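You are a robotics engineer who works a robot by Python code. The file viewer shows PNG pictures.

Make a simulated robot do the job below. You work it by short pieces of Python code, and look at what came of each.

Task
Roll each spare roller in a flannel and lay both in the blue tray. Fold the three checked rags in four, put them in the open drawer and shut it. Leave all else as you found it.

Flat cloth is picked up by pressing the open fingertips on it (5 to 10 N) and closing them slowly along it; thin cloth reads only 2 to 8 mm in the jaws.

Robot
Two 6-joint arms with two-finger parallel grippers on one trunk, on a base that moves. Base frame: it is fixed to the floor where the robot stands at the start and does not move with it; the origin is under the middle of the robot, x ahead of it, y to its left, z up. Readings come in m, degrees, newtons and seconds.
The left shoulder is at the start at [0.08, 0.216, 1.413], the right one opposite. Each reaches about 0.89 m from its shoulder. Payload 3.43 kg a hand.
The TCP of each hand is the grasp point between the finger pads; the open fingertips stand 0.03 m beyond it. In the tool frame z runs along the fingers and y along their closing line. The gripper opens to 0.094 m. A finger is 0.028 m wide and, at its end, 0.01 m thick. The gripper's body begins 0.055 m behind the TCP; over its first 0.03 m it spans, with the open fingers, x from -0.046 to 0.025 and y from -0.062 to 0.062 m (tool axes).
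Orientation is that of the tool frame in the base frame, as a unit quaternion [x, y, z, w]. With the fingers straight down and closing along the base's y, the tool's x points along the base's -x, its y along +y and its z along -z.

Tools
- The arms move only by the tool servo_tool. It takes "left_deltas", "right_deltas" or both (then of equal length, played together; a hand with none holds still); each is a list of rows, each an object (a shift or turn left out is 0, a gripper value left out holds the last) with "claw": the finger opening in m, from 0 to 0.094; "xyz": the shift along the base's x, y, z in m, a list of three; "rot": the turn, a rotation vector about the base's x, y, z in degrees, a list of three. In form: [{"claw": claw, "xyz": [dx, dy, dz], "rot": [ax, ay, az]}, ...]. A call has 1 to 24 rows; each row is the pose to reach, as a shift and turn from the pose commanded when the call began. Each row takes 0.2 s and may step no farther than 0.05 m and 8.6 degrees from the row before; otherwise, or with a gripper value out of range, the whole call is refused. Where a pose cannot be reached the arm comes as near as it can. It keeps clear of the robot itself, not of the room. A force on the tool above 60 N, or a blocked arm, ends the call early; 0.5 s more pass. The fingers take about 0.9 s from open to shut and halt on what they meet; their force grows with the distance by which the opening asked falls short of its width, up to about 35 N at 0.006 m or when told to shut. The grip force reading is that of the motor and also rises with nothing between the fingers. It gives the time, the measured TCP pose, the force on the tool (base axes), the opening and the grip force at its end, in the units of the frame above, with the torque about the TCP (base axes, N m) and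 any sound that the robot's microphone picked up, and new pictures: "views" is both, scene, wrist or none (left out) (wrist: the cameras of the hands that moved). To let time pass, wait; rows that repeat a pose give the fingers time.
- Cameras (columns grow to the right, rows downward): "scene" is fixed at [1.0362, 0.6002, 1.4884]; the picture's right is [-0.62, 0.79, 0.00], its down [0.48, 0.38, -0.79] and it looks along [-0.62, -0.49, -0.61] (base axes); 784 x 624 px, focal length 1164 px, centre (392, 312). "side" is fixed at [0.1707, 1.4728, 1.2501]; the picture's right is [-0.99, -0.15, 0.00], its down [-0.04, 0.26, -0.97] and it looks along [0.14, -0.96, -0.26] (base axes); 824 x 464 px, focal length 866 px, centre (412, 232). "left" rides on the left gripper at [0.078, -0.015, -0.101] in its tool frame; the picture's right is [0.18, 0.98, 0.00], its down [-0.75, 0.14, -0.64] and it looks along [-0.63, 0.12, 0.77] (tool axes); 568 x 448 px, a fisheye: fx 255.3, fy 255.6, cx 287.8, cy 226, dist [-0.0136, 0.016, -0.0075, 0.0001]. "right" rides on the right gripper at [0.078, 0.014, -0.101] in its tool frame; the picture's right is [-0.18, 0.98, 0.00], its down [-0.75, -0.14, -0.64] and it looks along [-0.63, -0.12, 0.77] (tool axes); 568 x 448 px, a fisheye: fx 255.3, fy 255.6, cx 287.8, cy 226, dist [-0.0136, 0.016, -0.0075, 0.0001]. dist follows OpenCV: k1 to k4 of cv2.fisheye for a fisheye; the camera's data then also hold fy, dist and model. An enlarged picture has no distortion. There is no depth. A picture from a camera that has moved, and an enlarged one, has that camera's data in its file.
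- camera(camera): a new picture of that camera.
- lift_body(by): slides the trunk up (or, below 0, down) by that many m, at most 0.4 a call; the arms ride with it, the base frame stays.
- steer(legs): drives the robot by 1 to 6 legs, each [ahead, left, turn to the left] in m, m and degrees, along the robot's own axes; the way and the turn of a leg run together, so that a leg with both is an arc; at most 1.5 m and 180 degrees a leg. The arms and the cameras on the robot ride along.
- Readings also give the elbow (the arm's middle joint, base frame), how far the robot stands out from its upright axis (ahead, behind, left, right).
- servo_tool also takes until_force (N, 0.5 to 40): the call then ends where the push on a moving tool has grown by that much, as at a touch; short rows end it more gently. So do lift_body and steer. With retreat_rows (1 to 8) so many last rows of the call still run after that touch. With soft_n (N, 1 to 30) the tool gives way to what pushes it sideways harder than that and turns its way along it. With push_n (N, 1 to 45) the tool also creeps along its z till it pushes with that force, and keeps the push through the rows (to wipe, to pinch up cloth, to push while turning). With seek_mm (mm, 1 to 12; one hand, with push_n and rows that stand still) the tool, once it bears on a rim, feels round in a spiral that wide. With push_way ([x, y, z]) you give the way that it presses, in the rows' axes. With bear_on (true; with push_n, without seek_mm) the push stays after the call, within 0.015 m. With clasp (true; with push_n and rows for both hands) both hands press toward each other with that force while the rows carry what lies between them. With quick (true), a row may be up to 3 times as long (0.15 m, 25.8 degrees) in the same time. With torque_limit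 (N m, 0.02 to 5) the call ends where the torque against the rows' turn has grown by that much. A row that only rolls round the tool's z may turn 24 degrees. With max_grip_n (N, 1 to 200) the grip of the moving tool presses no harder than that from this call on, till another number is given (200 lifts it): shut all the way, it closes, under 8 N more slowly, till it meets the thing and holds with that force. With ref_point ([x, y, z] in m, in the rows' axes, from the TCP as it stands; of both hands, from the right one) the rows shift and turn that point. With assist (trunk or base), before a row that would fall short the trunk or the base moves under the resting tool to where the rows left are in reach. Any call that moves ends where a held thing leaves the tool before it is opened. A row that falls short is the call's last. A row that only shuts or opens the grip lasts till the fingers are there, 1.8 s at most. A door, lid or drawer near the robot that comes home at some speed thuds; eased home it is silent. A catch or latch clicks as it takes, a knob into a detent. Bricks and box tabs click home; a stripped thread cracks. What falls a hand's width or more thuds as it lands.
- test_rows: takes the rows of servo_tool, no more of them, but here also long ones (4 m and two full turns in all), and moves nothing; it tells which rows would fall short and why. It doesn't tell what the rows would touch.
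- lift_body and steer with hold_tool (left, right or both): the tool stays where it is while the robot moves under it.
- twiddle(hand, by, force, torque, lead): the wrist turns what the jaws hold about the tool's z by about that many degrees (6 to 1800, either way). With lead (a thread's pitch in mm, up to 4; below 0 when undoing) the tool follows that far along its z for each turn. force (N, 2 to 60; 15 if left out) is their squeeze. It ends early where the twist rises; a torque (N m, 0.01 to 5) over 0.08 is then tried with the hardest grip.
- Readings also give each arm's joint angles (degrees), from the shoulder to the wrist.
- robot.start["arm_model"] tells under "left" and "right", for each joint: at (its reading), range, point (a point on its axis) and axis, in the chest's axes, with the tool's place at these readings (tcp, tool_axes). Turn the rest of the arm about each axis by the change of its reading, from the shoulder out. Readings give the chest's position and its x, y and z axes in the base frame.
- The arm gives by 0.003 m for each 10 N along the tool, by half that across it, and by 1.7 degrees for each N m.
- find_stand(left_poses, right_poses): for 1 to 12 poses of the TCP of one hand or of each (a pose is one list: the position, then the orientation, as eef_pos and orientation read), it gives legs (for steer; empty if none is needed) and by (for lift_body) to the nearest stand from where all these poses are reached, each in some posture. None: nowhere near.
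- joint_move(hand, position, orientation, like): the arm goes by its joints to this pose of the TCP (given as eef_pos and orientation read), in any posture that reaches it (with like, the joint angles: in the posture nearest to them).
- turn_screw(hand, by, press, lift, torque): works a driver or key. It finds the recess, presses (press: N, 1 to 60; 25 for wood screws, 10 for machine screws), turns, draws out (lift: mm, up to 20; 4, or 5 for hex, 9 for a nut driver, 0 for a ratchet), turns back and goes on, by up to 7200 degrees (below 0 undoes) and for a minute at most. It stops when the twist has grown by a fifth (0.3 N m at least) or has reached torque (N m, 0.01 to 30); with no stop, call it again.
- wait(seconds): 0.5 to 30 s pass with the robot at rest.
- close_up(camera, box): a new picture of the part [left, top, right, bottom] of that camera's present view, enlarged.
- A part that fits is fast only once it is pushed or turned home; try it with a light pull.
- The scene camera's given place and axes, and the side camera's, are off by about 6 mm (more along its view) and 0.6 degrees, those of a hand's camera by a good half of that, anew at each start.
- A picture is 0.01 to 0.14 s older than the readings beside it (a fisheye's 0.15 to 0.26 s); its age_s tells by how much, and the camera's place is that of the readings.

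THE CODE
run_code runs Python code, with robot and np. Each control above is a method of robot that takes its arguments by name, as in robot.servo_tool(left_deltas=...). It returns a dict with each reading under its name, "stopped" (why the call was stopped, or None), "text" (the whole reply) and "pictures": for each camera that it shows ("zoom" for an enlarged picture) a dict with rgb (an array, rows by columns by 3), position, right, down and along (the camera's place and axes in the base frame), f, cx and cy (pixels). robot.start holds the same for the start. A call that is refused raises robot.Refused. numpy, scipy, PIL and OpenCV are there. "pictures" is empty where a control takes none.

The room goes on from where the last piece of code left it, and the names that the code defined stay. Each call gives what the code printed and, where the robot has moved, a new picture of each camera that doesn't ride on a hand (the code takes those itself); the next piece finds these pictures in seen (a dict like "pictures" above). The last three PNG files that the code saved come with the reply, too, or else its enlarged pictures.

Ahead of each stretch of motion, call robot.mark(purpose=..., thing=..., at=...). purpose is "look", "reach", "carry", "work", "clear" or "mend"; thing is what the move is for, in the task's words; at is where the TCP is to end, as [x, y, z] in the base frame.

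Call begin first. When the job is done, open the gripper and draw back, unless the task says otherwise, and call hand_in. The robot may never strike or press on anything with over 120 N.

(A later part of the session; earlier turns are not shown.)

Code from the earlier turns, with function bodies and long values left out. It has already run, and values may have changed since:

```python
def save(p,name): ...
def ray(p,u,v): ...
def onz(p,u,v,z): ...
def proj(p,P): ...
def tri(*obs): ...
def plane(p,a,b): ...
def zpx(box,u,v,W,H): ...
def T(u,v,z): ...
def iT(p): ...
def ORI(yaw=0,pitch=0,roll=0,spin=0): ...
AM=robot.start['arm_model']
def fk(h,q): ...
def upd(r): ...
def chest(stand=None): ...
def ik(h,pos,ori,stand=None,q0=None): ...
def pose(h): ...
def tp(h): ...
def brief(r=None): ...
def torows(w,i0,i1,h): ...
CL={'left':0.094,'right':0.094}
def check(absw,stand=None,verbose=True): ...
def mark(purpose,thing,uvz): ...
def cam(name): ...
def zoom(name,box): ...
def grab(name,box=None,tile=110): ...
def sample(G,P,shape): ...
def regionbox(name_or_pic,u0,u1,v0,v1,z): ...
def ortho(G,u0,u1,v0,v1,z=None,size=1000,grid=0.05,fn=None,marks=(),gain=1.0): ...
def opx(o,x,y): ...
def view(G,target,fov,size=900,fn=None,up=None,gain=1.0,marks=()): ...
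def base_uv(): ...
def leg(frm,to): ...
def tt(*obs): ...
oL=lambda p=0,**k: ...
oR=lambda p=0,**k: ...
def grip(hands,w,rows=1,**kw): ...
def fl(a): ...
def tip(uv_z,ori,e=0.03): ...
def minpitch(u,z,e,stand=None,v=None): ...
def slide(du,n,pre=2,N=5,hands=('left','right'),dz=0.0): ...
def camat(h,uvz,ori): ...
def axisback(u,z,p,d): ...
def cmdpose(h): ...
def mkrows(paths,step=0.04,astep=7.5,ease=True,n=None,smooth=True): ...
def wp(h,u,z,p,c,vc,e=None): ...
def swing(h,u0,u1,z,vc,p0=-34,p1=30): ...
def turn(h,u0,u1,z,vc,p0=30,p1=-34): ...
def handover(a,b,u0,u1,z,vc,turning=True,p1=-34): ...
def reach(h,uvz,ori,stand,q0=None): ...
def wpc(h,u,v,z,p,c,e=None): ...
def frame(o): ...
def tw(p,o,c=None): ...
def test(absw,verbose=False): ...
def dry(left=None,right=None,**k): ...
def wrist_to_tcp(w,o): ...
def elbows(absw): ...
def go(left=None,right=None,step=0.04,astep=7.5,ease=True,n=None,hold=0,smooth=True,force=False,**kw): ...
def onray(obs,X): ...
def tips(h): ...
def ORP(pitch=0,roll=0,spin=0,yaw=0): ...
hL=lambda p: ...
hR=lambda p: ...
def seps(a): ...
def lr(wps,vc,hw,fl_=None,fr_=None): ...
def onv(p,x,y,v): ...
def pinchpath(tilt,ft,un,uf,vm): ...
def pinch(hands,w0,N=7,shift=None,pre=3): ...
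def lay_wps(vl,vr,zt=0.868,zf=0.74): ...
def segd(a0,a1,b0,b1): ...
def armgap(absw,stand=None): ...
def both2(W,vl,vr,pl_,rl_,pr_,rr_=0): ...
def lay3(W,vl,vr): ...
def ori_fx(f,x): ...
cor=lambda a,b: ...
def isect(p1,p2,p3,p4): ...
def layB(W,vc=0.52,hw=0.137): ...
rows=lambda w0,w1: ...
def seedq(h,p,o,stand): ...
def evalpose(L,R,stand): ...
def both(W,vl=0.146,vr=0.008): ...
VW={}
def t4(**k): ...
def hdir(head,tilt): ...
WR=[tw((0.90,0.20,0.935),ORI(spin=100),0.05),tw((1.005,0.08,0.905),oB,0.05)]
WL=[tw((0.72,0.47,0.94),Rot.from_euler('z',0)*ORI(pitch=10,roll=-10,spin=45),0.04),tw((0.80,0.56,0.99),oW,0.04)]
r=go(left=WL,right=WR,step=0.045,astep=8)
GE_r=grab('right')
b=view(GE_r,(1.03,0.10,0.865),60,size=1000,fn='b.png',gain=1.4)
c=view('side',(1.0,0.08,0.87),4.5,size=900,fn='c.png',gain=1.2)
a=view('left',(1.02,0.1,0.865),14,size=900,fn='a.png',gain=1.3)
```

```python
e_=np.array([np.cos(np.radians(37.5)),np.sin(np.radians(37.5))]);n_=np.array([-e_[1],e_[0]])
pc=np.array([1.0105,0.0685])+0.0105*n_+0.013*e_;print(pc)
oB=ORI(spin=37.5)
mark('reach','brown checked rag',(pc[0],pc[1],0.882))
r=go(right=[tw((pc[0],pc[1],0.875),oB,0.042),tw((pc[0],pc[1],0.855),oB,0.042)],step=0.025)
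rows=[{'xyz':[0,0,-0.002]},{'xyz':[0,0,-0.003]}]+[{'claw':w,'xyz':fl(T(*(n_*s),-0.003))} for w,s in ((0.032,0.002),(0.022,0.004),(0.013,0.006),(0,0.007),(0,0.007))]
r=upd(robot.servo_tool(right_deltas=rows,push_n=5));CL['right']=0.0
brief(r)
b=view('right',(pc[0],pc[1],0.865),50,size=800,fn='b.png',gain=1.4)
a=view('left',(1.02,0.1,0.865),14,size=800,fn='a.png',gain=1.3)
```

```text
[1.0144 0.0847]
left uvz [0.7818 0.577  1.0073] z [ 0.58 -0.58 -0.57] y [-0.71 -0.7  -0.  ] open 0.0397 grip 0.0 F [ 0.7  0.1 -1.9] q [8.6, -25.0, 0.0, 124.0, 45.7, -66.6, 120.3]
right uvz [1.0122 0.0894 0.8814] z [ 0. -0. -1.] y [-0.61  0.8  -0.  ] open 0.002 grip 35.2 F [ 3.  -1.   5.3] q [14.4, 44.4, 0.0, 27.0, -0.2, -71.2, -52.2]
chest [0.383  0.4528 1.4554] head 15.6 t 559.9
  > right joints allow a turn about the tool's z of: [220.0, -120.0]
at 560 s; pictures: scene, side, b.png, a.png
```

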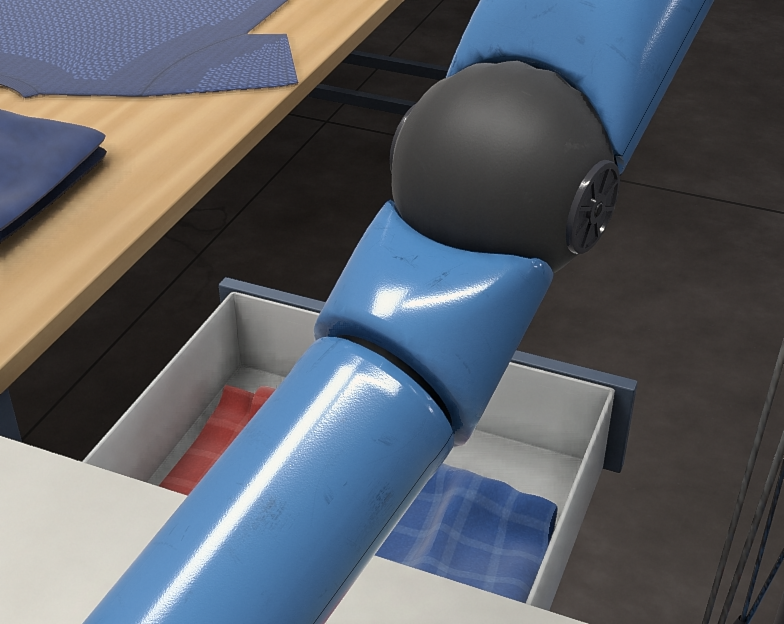

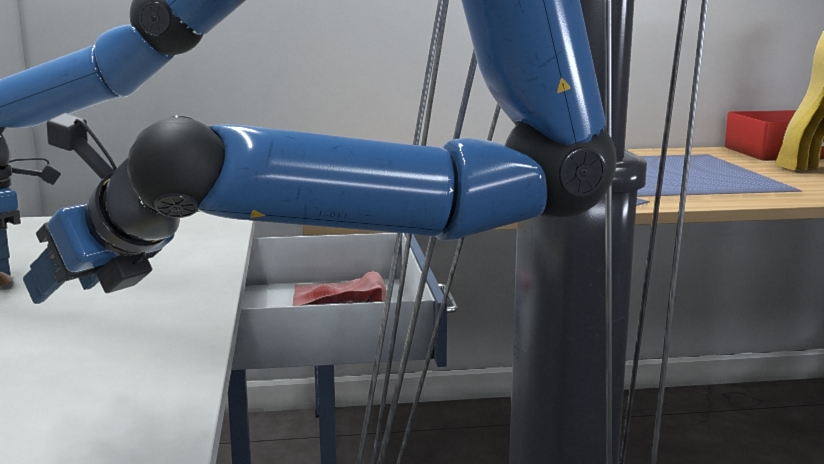

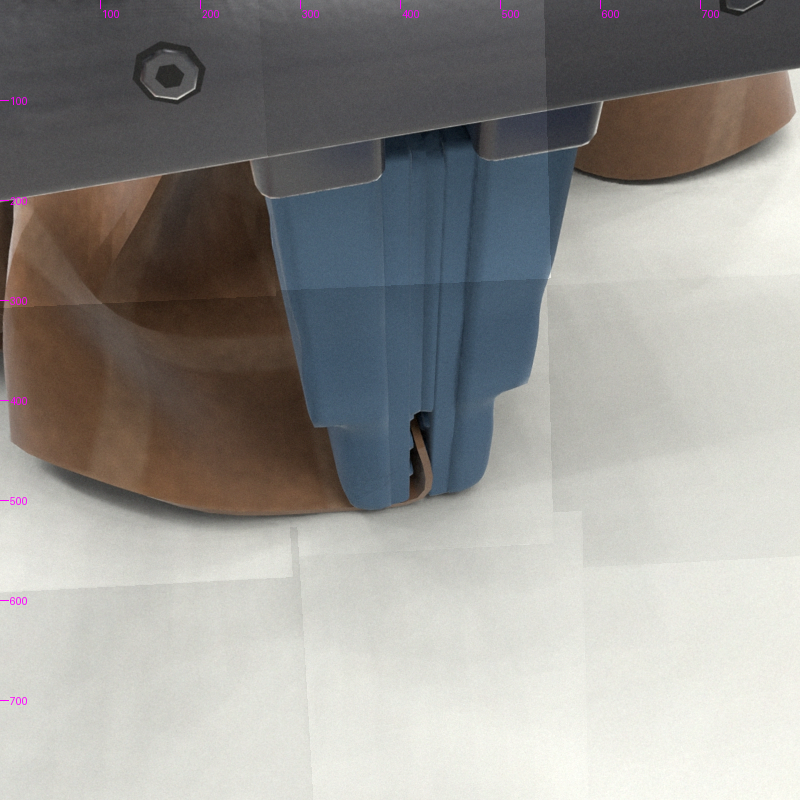

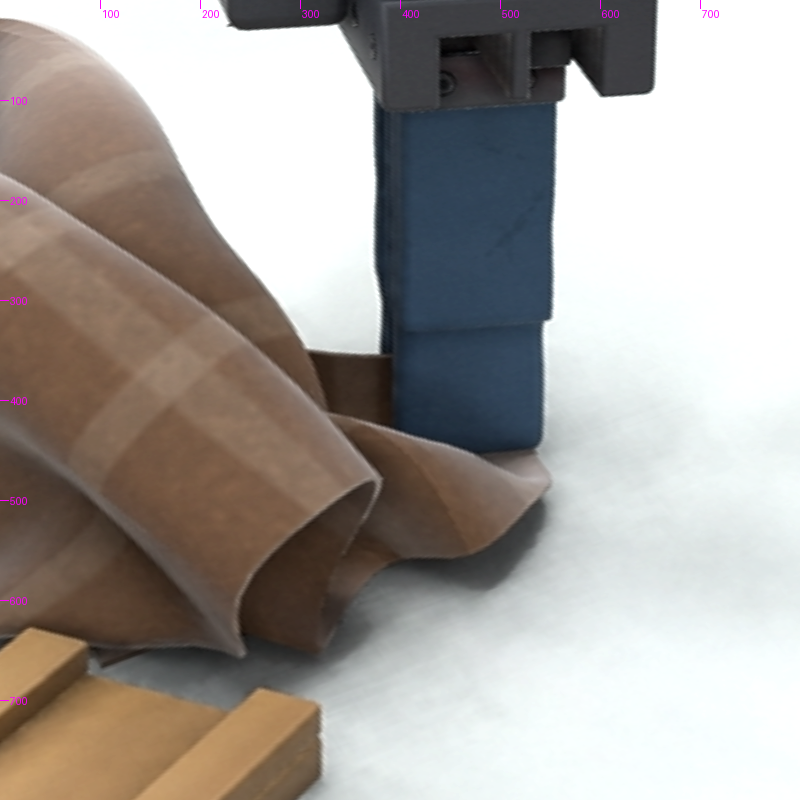

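```python
sc=cam('scene');sd=cam('side')
for p in [(0.86,0.25,1.02),(0.86,0.25,0.88),(0.84,0.2,1.02),(0.84,0.2,0.88)]:
    print(p,proj(sc,T(*p))[0].round(),proj(sd,T(*p))[0].round())
for pos in [(0.86,0.25,1.315),(0.88,0.22,1.315),(0.9,0.25,1.315)]:
  for yaw in (20,35,50):
    out=[]
    for p in (50,60,70):
        o_=ORI(yaw=yaw,pitch=p,spin=90);q,e=seedq('right',tip(pos,o_),o_,None);out.append((p,e,q[[3,4,5,6]].round().tolist()))
    print(pos,yaw,out)
```

```text
(0.86, 0.25, 1.02) [569. 742.] [ 67. 188.]
(0.86, 0.25, 0.88) [544. 894.] [ 78. 294.]
(0.84, 0.2, 1.02) [477. 670.] [ 92. 180.]
(0.84, 0.2, 0.88) [466. 826.] [102. 281.]
(0.86, 0.25, 1.315) 20 [(50, 41.3, [147.0, 42.0, -115.0, -94.0]), (60, 38.5, [147.0, 45.0, -115.0, -94.0]), (70, 44.1, [147.0, 51.0, -96.0, -105.0])]
(0.86, 0.25, 1.315) 35 [(50, 27.3, [147.0, 53.0, -115.0, -101.0]), (60, 8.5, [147.0, 56.0, -114.0, -100.0]), (70, 10.0, [147.0, 61.0, -100.0, -108.0])]
(0.86, 0.25, 1.315) 50 [(50, 29.9, [140.0, 66.0, -115.0, -108.0]), (60, 1.1, [140.0, 70.0, -115.0, -108.0]), (70, 0.0, [140.0, 74.0, -105.0, -114.0])]
(0.88, 0.22, 1.315) 20 [(50, 25.4, [147.0, 39.0, -115.0, -97.0]), (60, 17.1, [147.0, 42.0, -113.0, -97.0]), (70, 22.2, [147.0, 48.0, -96.0, -105.0])]
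(0.88, 0.22, 1.315) 35 [(50, 23.7, [143.0, 54.0, -115.0, -104.0]), (60, 0.0, [144.0, 57.0, -113.0, -104.0]), (70, 0.0, [144.0, 61.0, -100.0, -110.0])]
(0.88, 0.22, 1.315) 50 [(50, 28.5, [135.0, 67.0, -115.0, -112.0]), (60, 0.2, [134.0, 71.0, -115.0, -112.0]), (70, 0.0, [134.0, 75.0, -105.0, -117.0])]
(0.9, 0.25, 1.315) 20 [(50, 20.1, [147.0, 29.0, -115.0, -96.0]), (60, 9.7, [147.0, 32.0, -111.0, -96.0]), (70, 16.6, [147.0, 38.0, -94.0, -102.0])]
(0.9, 0.25, 1.315) 35 [(50, 19.6, [141.0, 47.0, -115.0, -102.0]), (60, 0.0, [142.0, 50.0, -111.0, -103.0]), (70, 0.0, [143.0, 54.0, -98.0, -109.0])]
(0.9, 0.25, 1.315) 50 [(50, 23.0, [133.0, 61.0, -115.0, -111.0]), (60, 0.0, [133.0, 65.0, -113.0, -111.0]), (70, 0.0, [133.0, 70.0, -102.0, -117.0])]
at 560 s; pictures: none, as the robot has not moved
```

```python
mark('carry','brown checked rag',(0.86,0.23,1.33))
r=upd(robot.lift_body(by=0.045))
WR=[tw((0.99,0.10,1.03),ORI(yaw=15,pitch=15,spin=45)),tw((0.945,0.15,1.18),ORI(yaw=28,pitch=40,spin=70)),tw((0.88,0.24,1.315),ORI(yaw=35,pitch=61,spin=90))]
WL=[tw((0.80,0.54,1.02),ori_fx(hdir(-50,64),[0,0,1.])),tw((0.795,0.52,1.0),ori_fx(hdir(-55,73),[0,0,1.])),tw((0.79,0.50,0.985),ori_fx(hdir(-60,82),[0,0,1.]))]
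absw=mkrows({'left':WL,'right':WR},0.04,7.5,True,None,True);print(test(absw)['text']);check(absw);elbows(absw)
r=go(left=WL,right=WR,step=0.04);brief(r)
a=view('left',(0.88,0.24,1.0),55,size=1000,fn='a.png',gain=1.3)
c=view('side',(0.86,0.24,1.08),26,size=1000,fn='c.png',gain=1.3)
b=view('right',(0.88,0.24,1.0),60,size=900,fn='b.png',gain=1.4)
```

```text
every row is in reach
left rows 15 maxerr 0.0 bad [] qmin [  8.6 -25.    0.   92.   45.6 -68.   74.9] qmax [ 11.  -18.9   0.  124.   88.1 -63.2 120.4] maxdq 4.4
right rows 15 maxerr 0.0 bad [] qmin [  14.3   11.9    0.    26.9   -0.1 -105.5 -111.2] qmax [ 24.8  44.2   0.  144.1  51.4 -71.  -52.2] maxdq 18.6
left elbow radius [0.201, 0.201, 0.2, 0.199, 0.198, 0.198, 0.197, 0.197, 0.197, 0.197, 0.197, 0.197, 0.198, 0.199, 0.201, 0.201]
right elbow radius [0.451, 0.425, 0.398, 0.382, 0.371, 0.362, 0.354, 0.348, 0.342, 0.338, 0.336, 0.331, 0.325, 0.32, 0.318, 0.318]
left uvz [0.7744 0.5259 0.989 ] z [ 0.49 -0.86 -0.14] y [-0.87 -0.5   0.  ] open 0.0397 grip 0.0 F [ 2.2 -0.4 -1.4] q [9.9, -18.9, 0.0, 92.1, 87.8, -68.3, 75.2]
right uvz [0.8582 0.2253 1.3307] z [ 0.72  0.5  -0.48] y [-0.4  -0.28 -0.88] open 0.002 grip 34.9 F [ 0.8  1.2 -2.3] q [24.1, 12.2, 0.0, 144.2, 51.5, -105.3, -110.9]
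chest [0.384  0.4526 1.5002] head 15.6 t 564.5
  > left joints allow a turn about the tool's z of: [240.0, -90.0]
  > right joints allow a turn about the tool's z of: [280.0, -60.0]
at 571 s; pictures: scene, side, a.png, c.png, b.png
```

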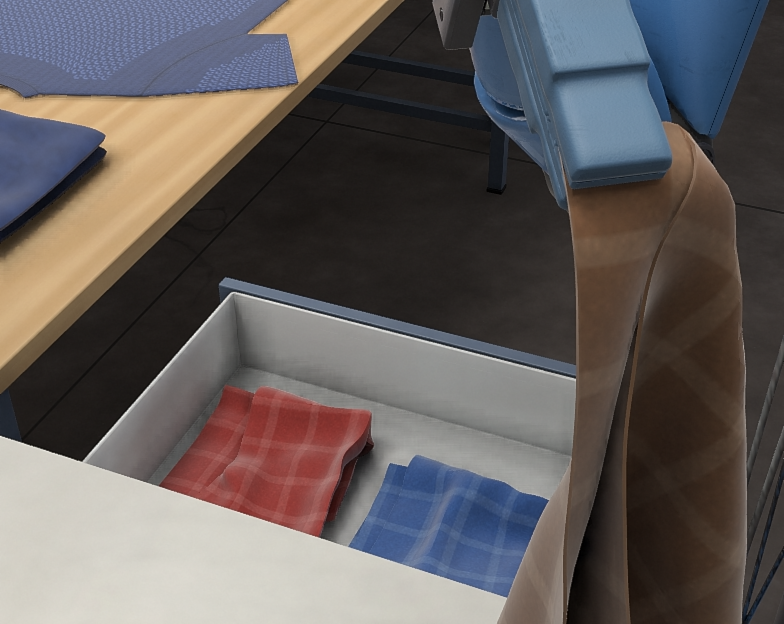

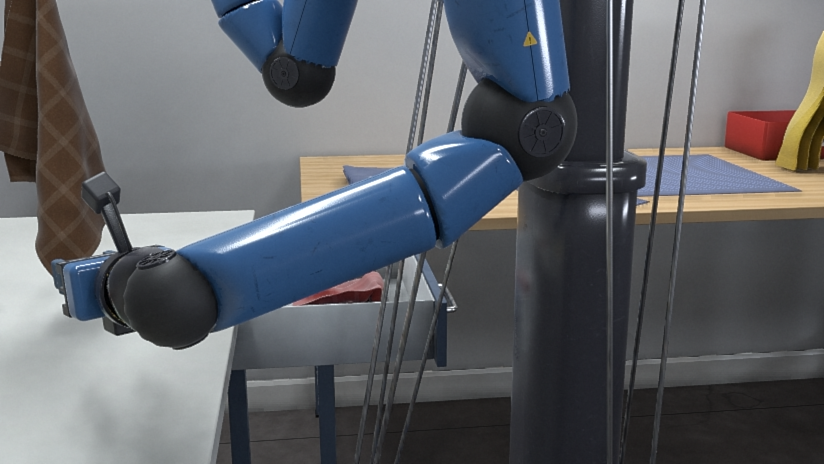

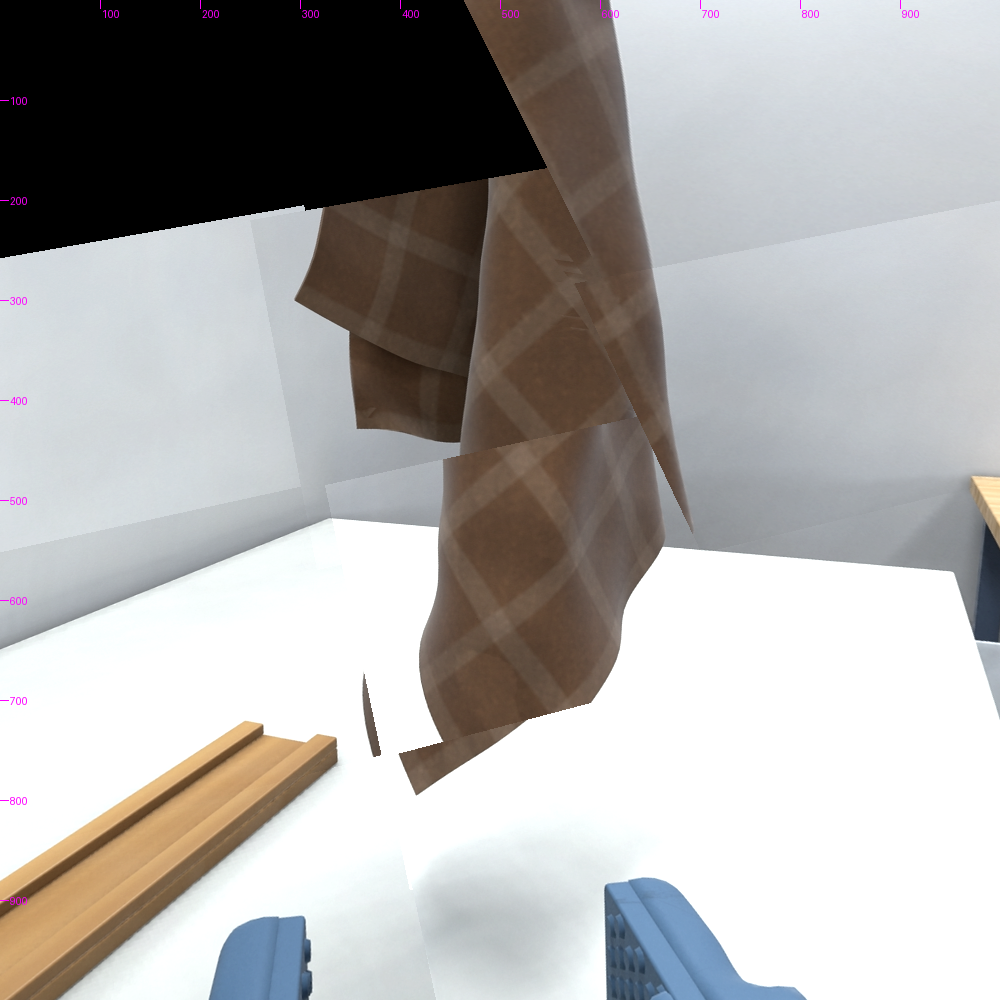

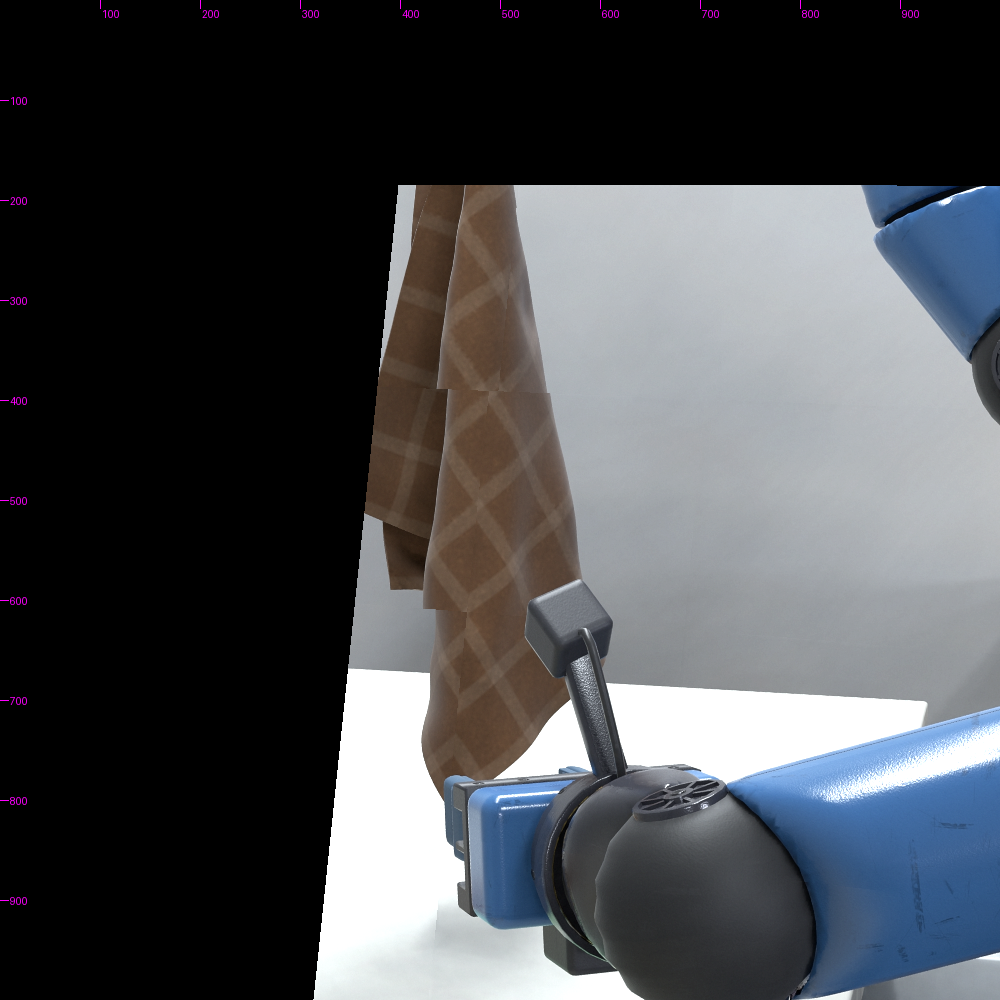

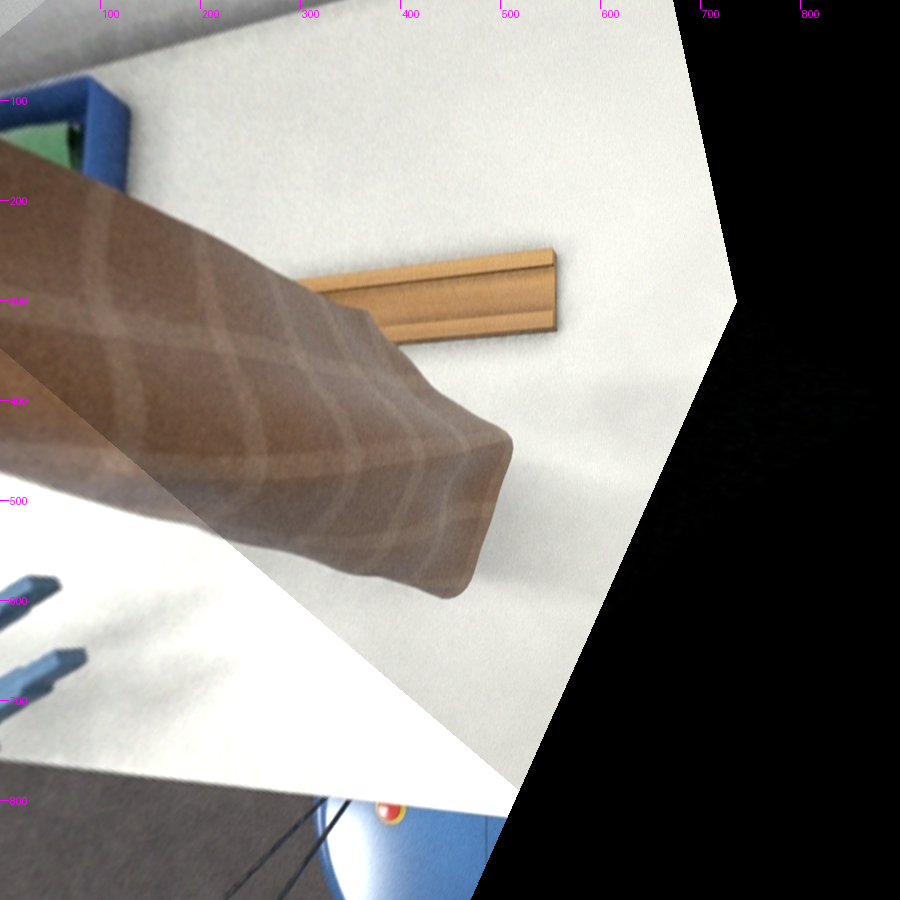

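```python
r=upd(robot.wait(seconds=2))
a=view('left',(0.90,0.25,1.0),45,size=1000,fn='a.png',gain=1.5)
c=view('side',(0.88,0.24,1.08),16,size=1000,fn='c.png',gain=1.5)
b=view('scene',(0.88,0.25,1.22),30,size=900,fn='b.png',gain=1.4)
```

```text
at 573 s; pictures: scene, side, a.png, c.png, b.png
```

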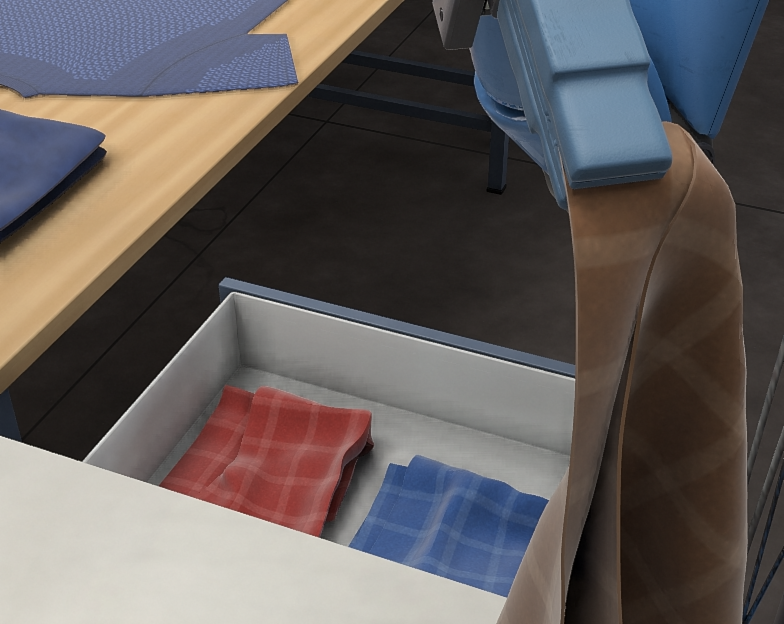

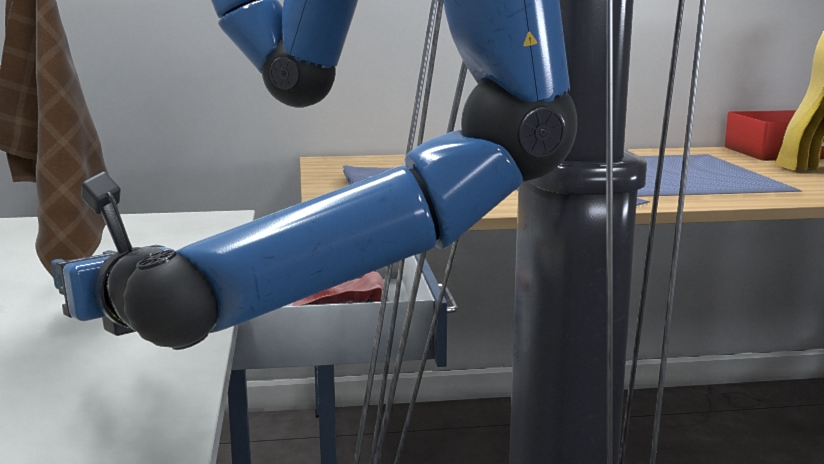

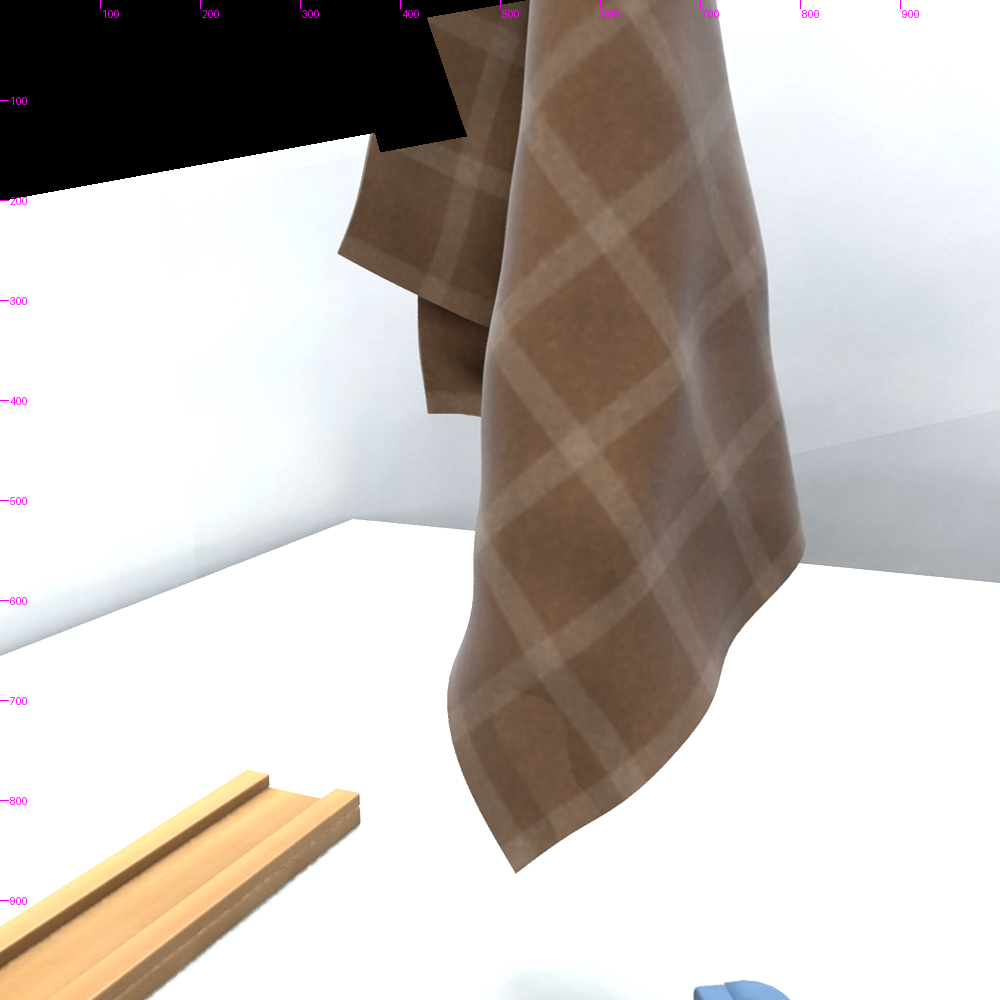

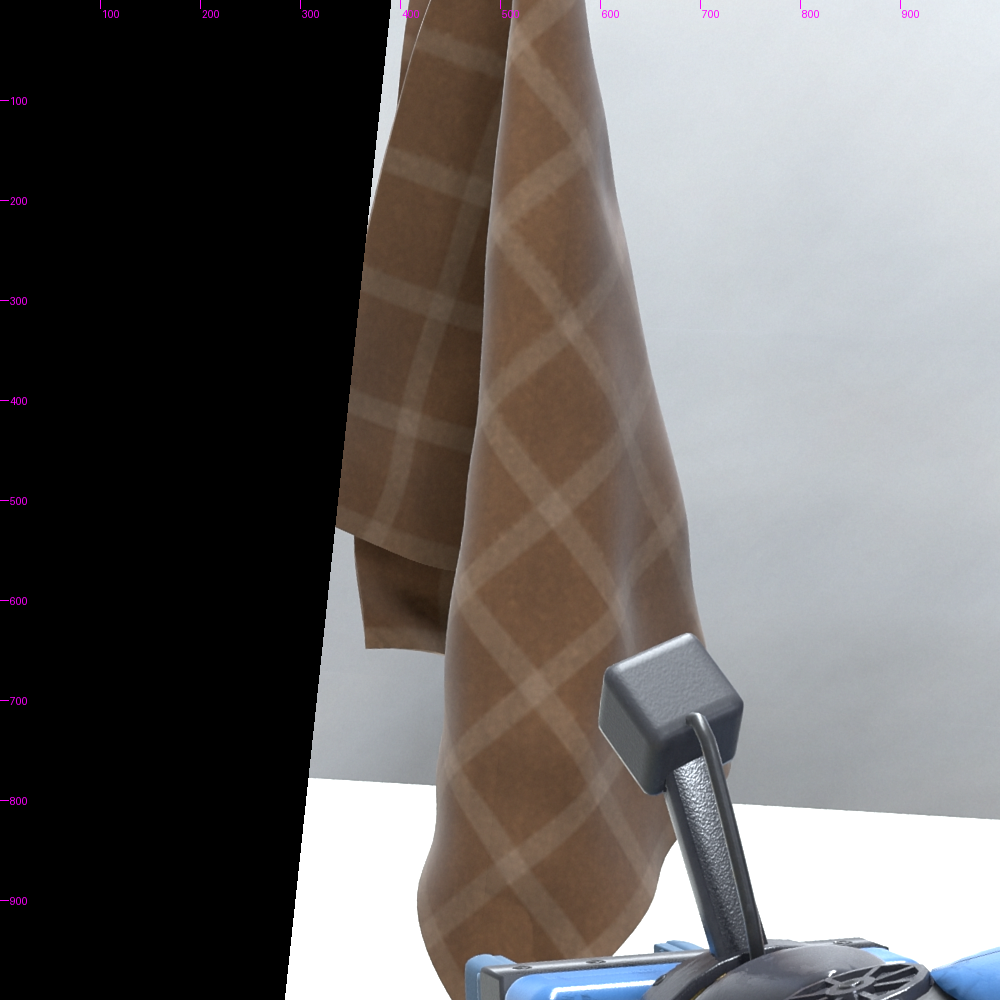

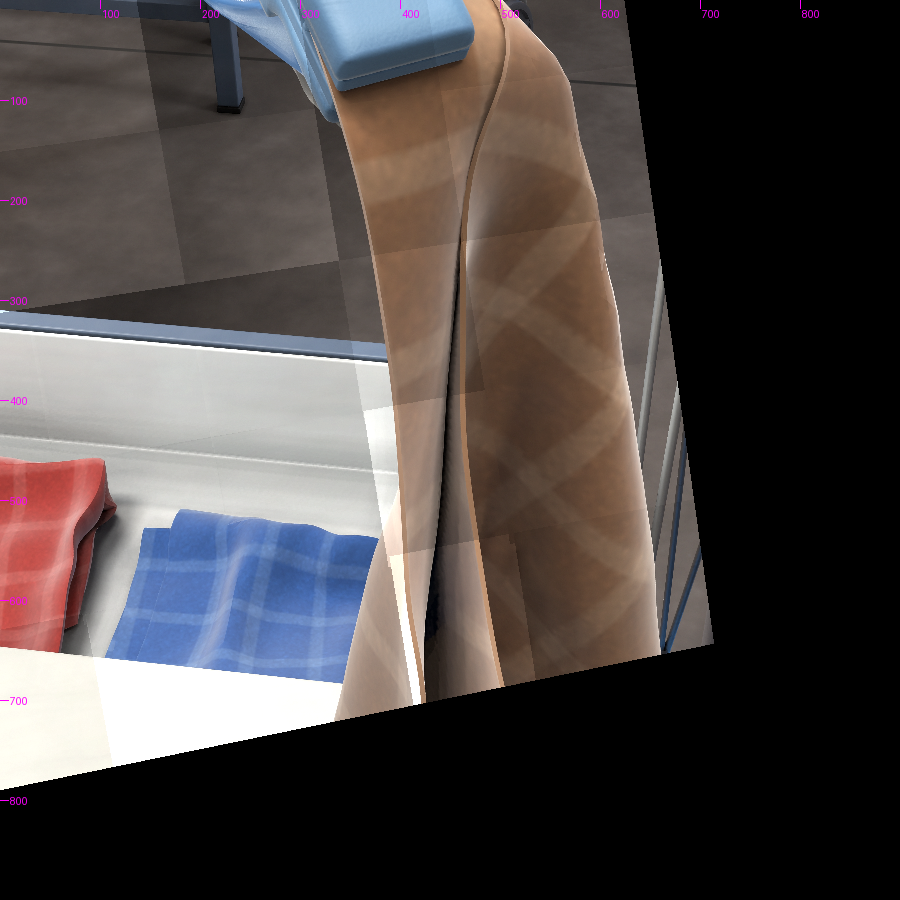

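```python
print(AM['left']['range'])
print('G',tt((a,338,253),(c,310,515)),'low',tt((a,428,413),(c,365,648)),'tail',iT(onz(a,516,872,0.9)))
print('lower edge pt',tt((a,437,283),(c,385,520)), 'cross',tt((a,475,178),(c,410,428)))
o_,d_=ray(a,338,253)
for s in (0.36,0.38,0.40,0.42,0.44):
    P_=o_+d_*s;print(s,iT(P_).round(3),proj(c,P_)[0].round(),proj(b,P_)[0].round(),round(np.linalg.norm(iT(P_)-tips('right')),3))
print(tips('right'))
```

```text
[[-107.0, 107.0], [-66.0, 124.0], [0.0, 0.0], [2.0, 147.0], [-164.0, 164.0], [-115.0, 115.0], [-172.0, 172.0]]
G (array([0.9252, 0.3063, 1.0817]), array([0.0013, 0.0013])) low (array([0.9219, 0.258 , 1.0301]), array([0.0012, 0.0012])) tail [0.8702 0.3067 0.9   ]
lower edge pt (array([0.9145, 0.2628, 1.0732]), array([0.0025, 0.0025])) cross (array([0.9082, 0.2503, 1.1042]), array([0.0003, 0.0003]))
0.36 [0.928 0.303 1.081] [302. 520.] [622. 972.] 0.248
0.38 [0.939 0.285 1.081] [288. 511.] [ 554. 1000.] 0.247
0.4 [0.949 0.268 1.081] [275. 502.] [ 485. 1028.] 0.247
0.42 [0.959 0.251 1.081] [263. 494.] [ 414. 1057.] 0.249
0.44 [0.97  0.234 1.081] [250. 486.] [ 341. 1087.] 0.252
[0.8801 0.2398 1.316 ]
at 573 s; pictures: none, as the robot has not moved
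```

```python
def gpos(H,dpsi):
    a_=np.radians(38.5+dpsi);return np.array([H[0]+0.074*np.cos(a_),H[1]+0.074*np.sin(a_),H[2]-0.235])
for H in [(0.84,0.31,1.30),(0.86,0.30,1.30),(0.84,0.34,1.29)]:
  for dpsi in (30,40,50,60):
    for p in (61,):
        oR_=ORI(yaw=35+dpsi,pitch=p,spin=90);qr,er=ik('right',T(*tip(H,oR_)),oR_)
        G_=gpos(H,dpsi);oL_=ori_fx(hdir(40+dpsi-180,72),[0,0,1.])
        ql,el=ik('left',T(*tip(G_,oL_)),oL_);ql2,el2=ik('left',T(*tip(G_-0.08*frame(oL_)[0],oL_)),oL_)
        print(H,dpsi,'R',er,qr[[0,1,3,4,5,6]],'L',el,ql[[0,1,3,4,5,6]],el2,ql2[5])
```

```text
(0.84, 0.31, 1.3) 30 R 0.0 [  20.6   13.7  136.4   71.4 -113.  -122.7] L 0.0 [  -8.8   21.5   68.1   71.6 -100.    86.3] 0.0 -109.0
(0.84, 0.31, 1.3) 40 R 6.9 [  20.8   16.4  130.1   77.9 -115.  -128.1] L 0.0 [ -8.1  12.4  81.3  72.1 -92.5  93. ] 0.0 -103.1
(0.84, 0.31, 1.3) 50 R 21.9 [  20.3   17.9  124.4   83.  -115.  -133.8] L 0.0 [ -8.5   3.9  92.1  71.  -83.3  98.5] 0.0 -95.5
(0.84, 0.31, 1.3) 60 R 38.9 [  19.2   19.4  119.4   87.  -115.  -138.7] L 0.0 [-10.7  -4.  100.9  68.6 -72.3 103.6] 0.0 -86.0
(0.86, 0.3, 1.3) 30 R 0.0 [  21.    16.2  132.2   71.1 -112.7 -124.5] L 0.0 [ -9.6  25.7  61.6  71.3 -98.6  84.3] 0.0 -107.2
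(0.86, 0.3, 1.3) 40 R 6.3 [  21.1   19.1  125.7   77.3 -115.  -129.9] L 0.0 [ -9.   16.   76.2  72.  -91.2  92. ] 0.0 -101.4
(0.86, 0.3, 1.3) 50 R 21.8 [  20.6   20.6  120.1   82.2 -115.  -135.7] L 0.0 [ -9.5   7.3  87.9  71.  -82.2  98.1] 0.0 -93.9
(0.86, 0.3, 1.3) 60 R 39.3 [  19.6   22.   115.1   86.1 -115.  -140.8] L 0.0 [-11.6  -0.6  97.3  68.4 -71.3 103.8] 0.0 -84.3
(0.84, 0.34, 1.29) 30 R 0.0 [  15.3   11.1  137.6   66.7 -110.  -123.1] L 0.0 [  -5.3   21.    67.1   71.  -102.9   83.6] 0.0 -111.6
(0.84, 0.34, 1.29) 40 R 0.0 [  15.7   15.3  131.    73.8 -114.4 -127.6] L 0.0 [ -4.1  11.9  80.2  72.1 -95.7  90.3] 0.0 -106.2
(0.84, 0.34, 1.29) 50 R 12.9 [  15.6   17.1  125.    79.4 -115.  -133.5] L 0.0 [ -4.    3.4  90.9  71.7 -87.   95.5] 0.0 -99.3
(0.84, 0.34, 1.29) 60 R 29.6 [  14.8   18.6  119.7   83.7 -115.  -138.9] L 0.0 [ -5.5  -4.7  99.9  70.1 -76.5 100. ] 0.0 -90.6
at 573 s; pictures: none, as the robot has not moved
```

```python
H=(0.84,0.34,1.295);G_=gpos(H,40);oG=ori_fx(hdir(-100,72),[0,0,1.]);pre=G_+np.array([0,0,0.012])-0.075*frame(oG)[0];print(G_,pre)
WR=[tw(H,ORI(yaw=75,pitch=66,spin=90))];WL=[tw(pre,oG,0.034)]
absw=mkrows({'left':WL,'right':WR},0.02,4.5,True,None,True);print(test(absw)['text']);print(armgap(absw))
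mark('reach','brown checked rag',tuple(pre))
r=go(left=WL,right=WR,step=0.02,astep=4.5);brief(r)
r=upd(robot.wait(seconds=1.5))
a=view('left',tuple(G_),75,size=1000,fn='a.png',gain=1.6)
c=view('side',(0.85,0.38,1.08),16,size=1000,fn='c.png',gain=1.5)
b=view('right',tuple(G_),60,size=900,fn='b.png',gain=1.4)
```

```text
[0.8548 0.4125 1.06  ] [0.8671 0.4828 1.0952]
every row is in reach
[0.429, 0.429, 0.429, 0.415, 0.396, 0.379, 0.361, 0.343, 0.326, 0.31, 0.293, 0.286]
left uvz [0.8722 0.5102 1.1046] z [-0.17 -0.94 -0.31] y [-0.98  0.17  0.  ] open 0.0336 grip 0.1 F [ 0.2 -0.1 -3.2] q [5.0, 13.8, 0.0, 84.9, 73.5, -106.5, 94.0]
right uvz [0.8327 0.3135 1.3068] z [ 0.23  0.88 -0.41] y [-0.11 -0.39 -0.91] open 0.002 grip 35.4 F [ 0.   0.7 -0.7] q [17.3, 13.6, 0.0, 130.1, 77.4, -110.9, -129.3]
chest [0.384  0.4525 1.5002] head 15.6 t 576.1
  > left joints allow a turn about the tool's z of: [260.0, -70.0]
  > right joints allow a turn about the tool's z of: [300.0, -40.0]
at 578 s; pictures: scene, side, a.png, c.png, b.png
```

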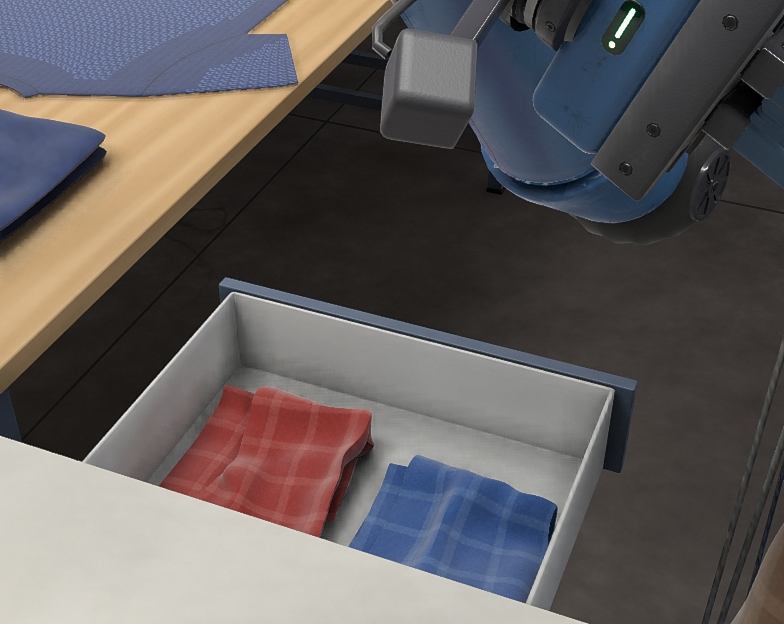

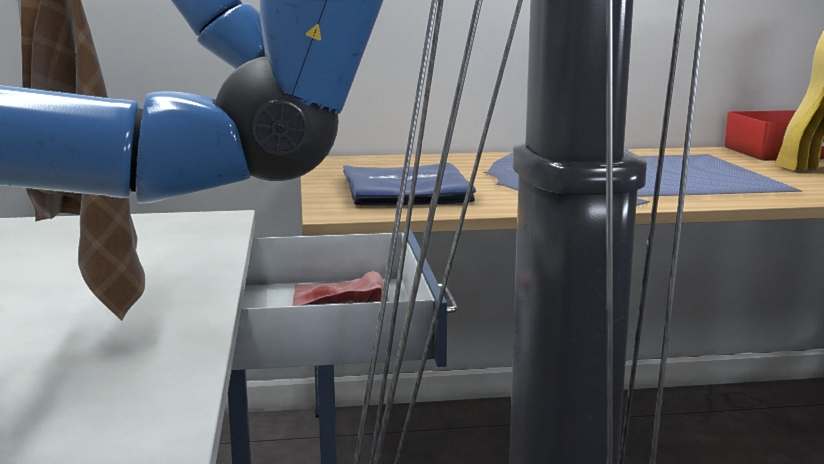

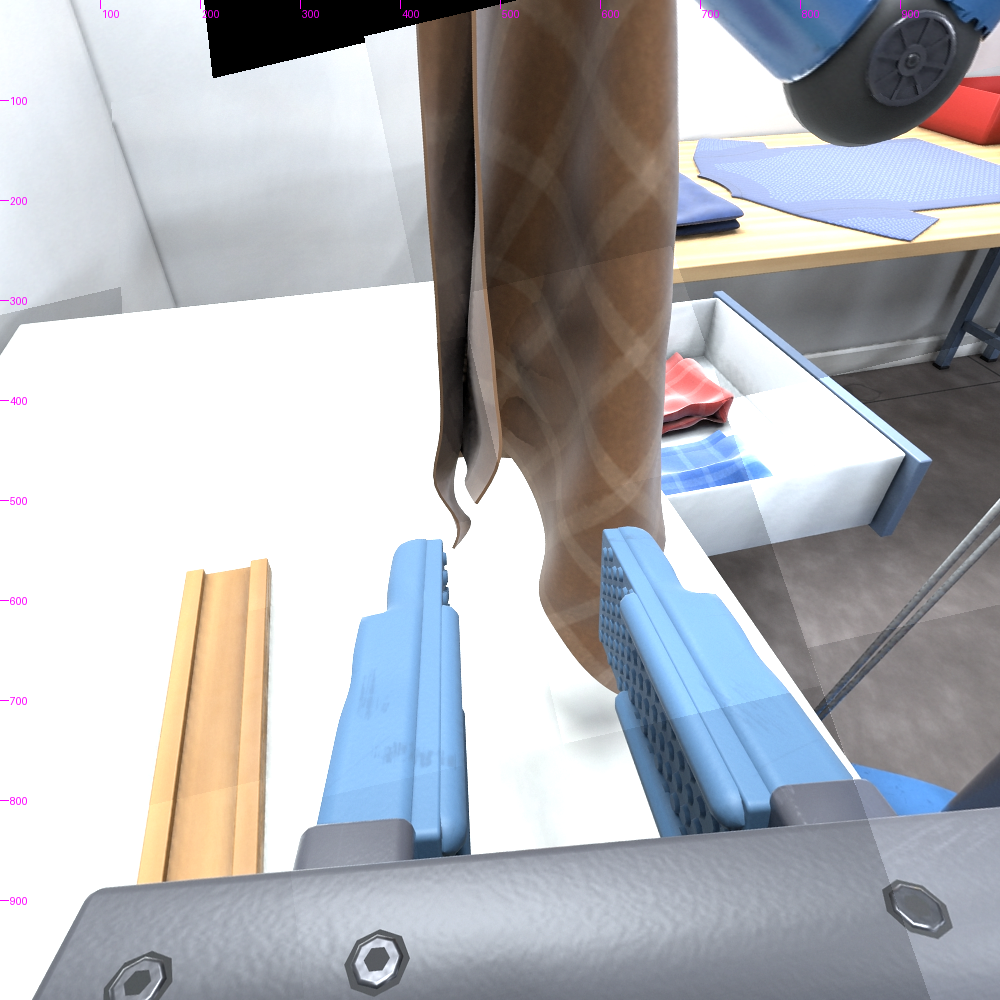

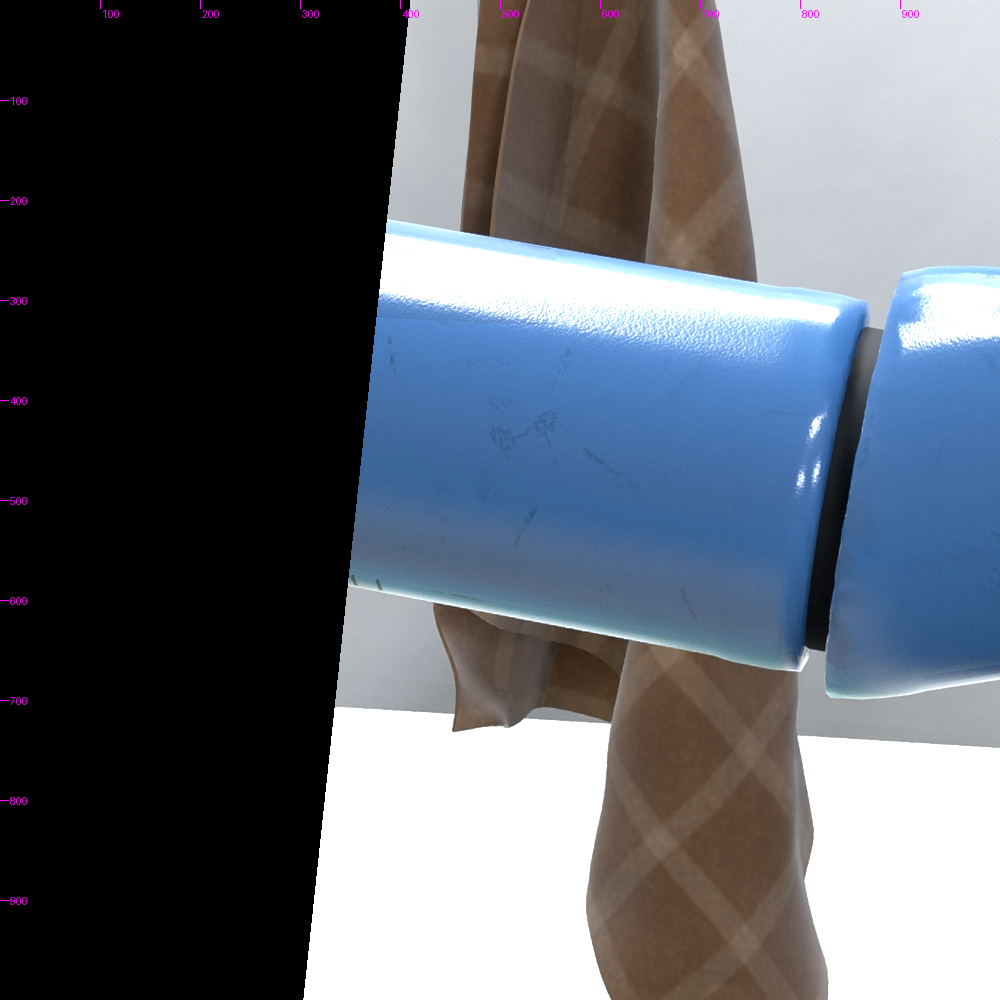

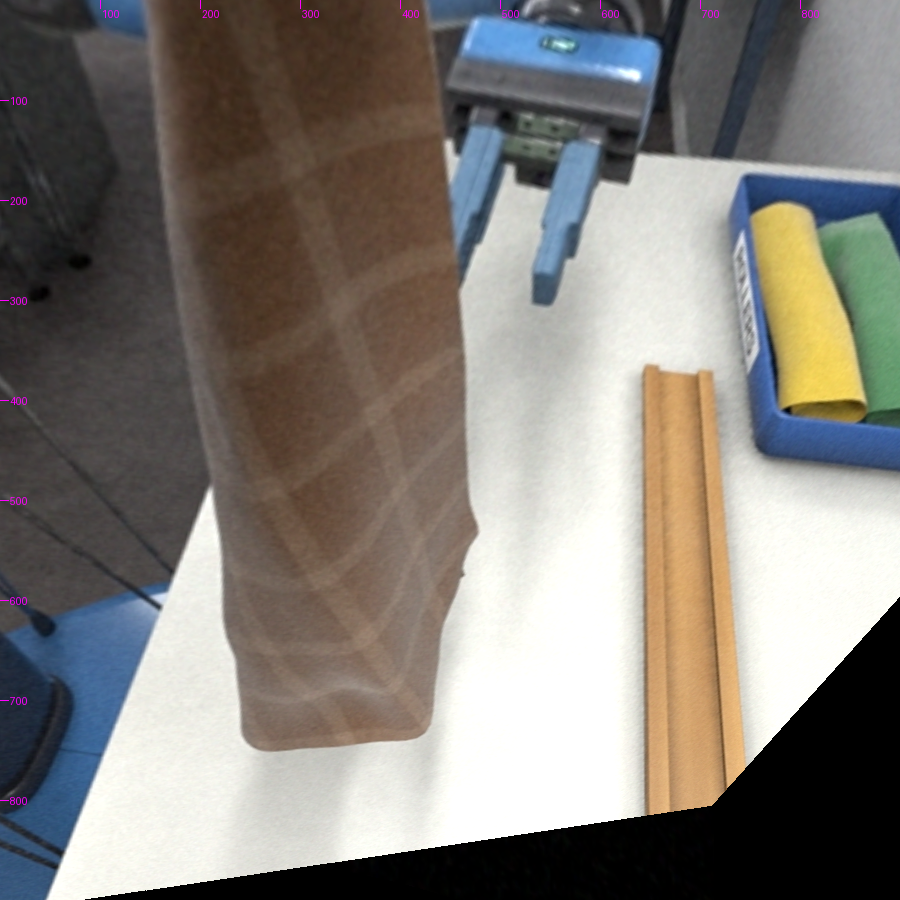

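```python
for z in (1.05,1.055,1.06,1.065,1.07):
    P_=onz(a,477,503,z);print(z,iT(P_).round(4),proj(c,P_)[0].round(),proj(b,P_)[0].round())
print('low corner',tt((a,454,548),(c,453,731)),tt((a,454,548),(b,464,575)))
print('low bend',tt((a,434,475),(b,478,531)),tt((a,434,475),(c,434,606)))
print(iT(a['position']),tips('left'))
a2=view('left',(0.862,0.41,1.07),22,size=900,fn='a.png',gain=1.6)
```

```text
1.05 [0.8605 0.4009 1.05  ] [445. 612.] [459. 485.]
1.055 [0.8617 0.4064 1.055 ] [436. 599.] [464. 469.]
1.06 [0.8629 0.412  1.06  ] [426. 585.] [468. 453.]
1.065 [0.8641 0.4176 1.065 ] [416. 571.] [472. 437.]
1.07 [0.8653 0.4232 1.07  ] [407. 557.] [477. 420.]
low corner (array([0.8658, 0.3803, 1.0092]), array([0.0016, 0.0016])) (array([0.8664, 0.3794, 1.007 ]), array([0.0004, 0.0004]))
low bend (array([0.8721, 0.3786, 1.0486]), array([0.0006, 0.0006])) (array([0.872 , 0.3752, 1.0462]), array([0.0004, 0.0004]))
[0.8987 0.5791 1.2098] [0.8674 0.4822 1.0951]
at 578 s; pictures: a.png
```

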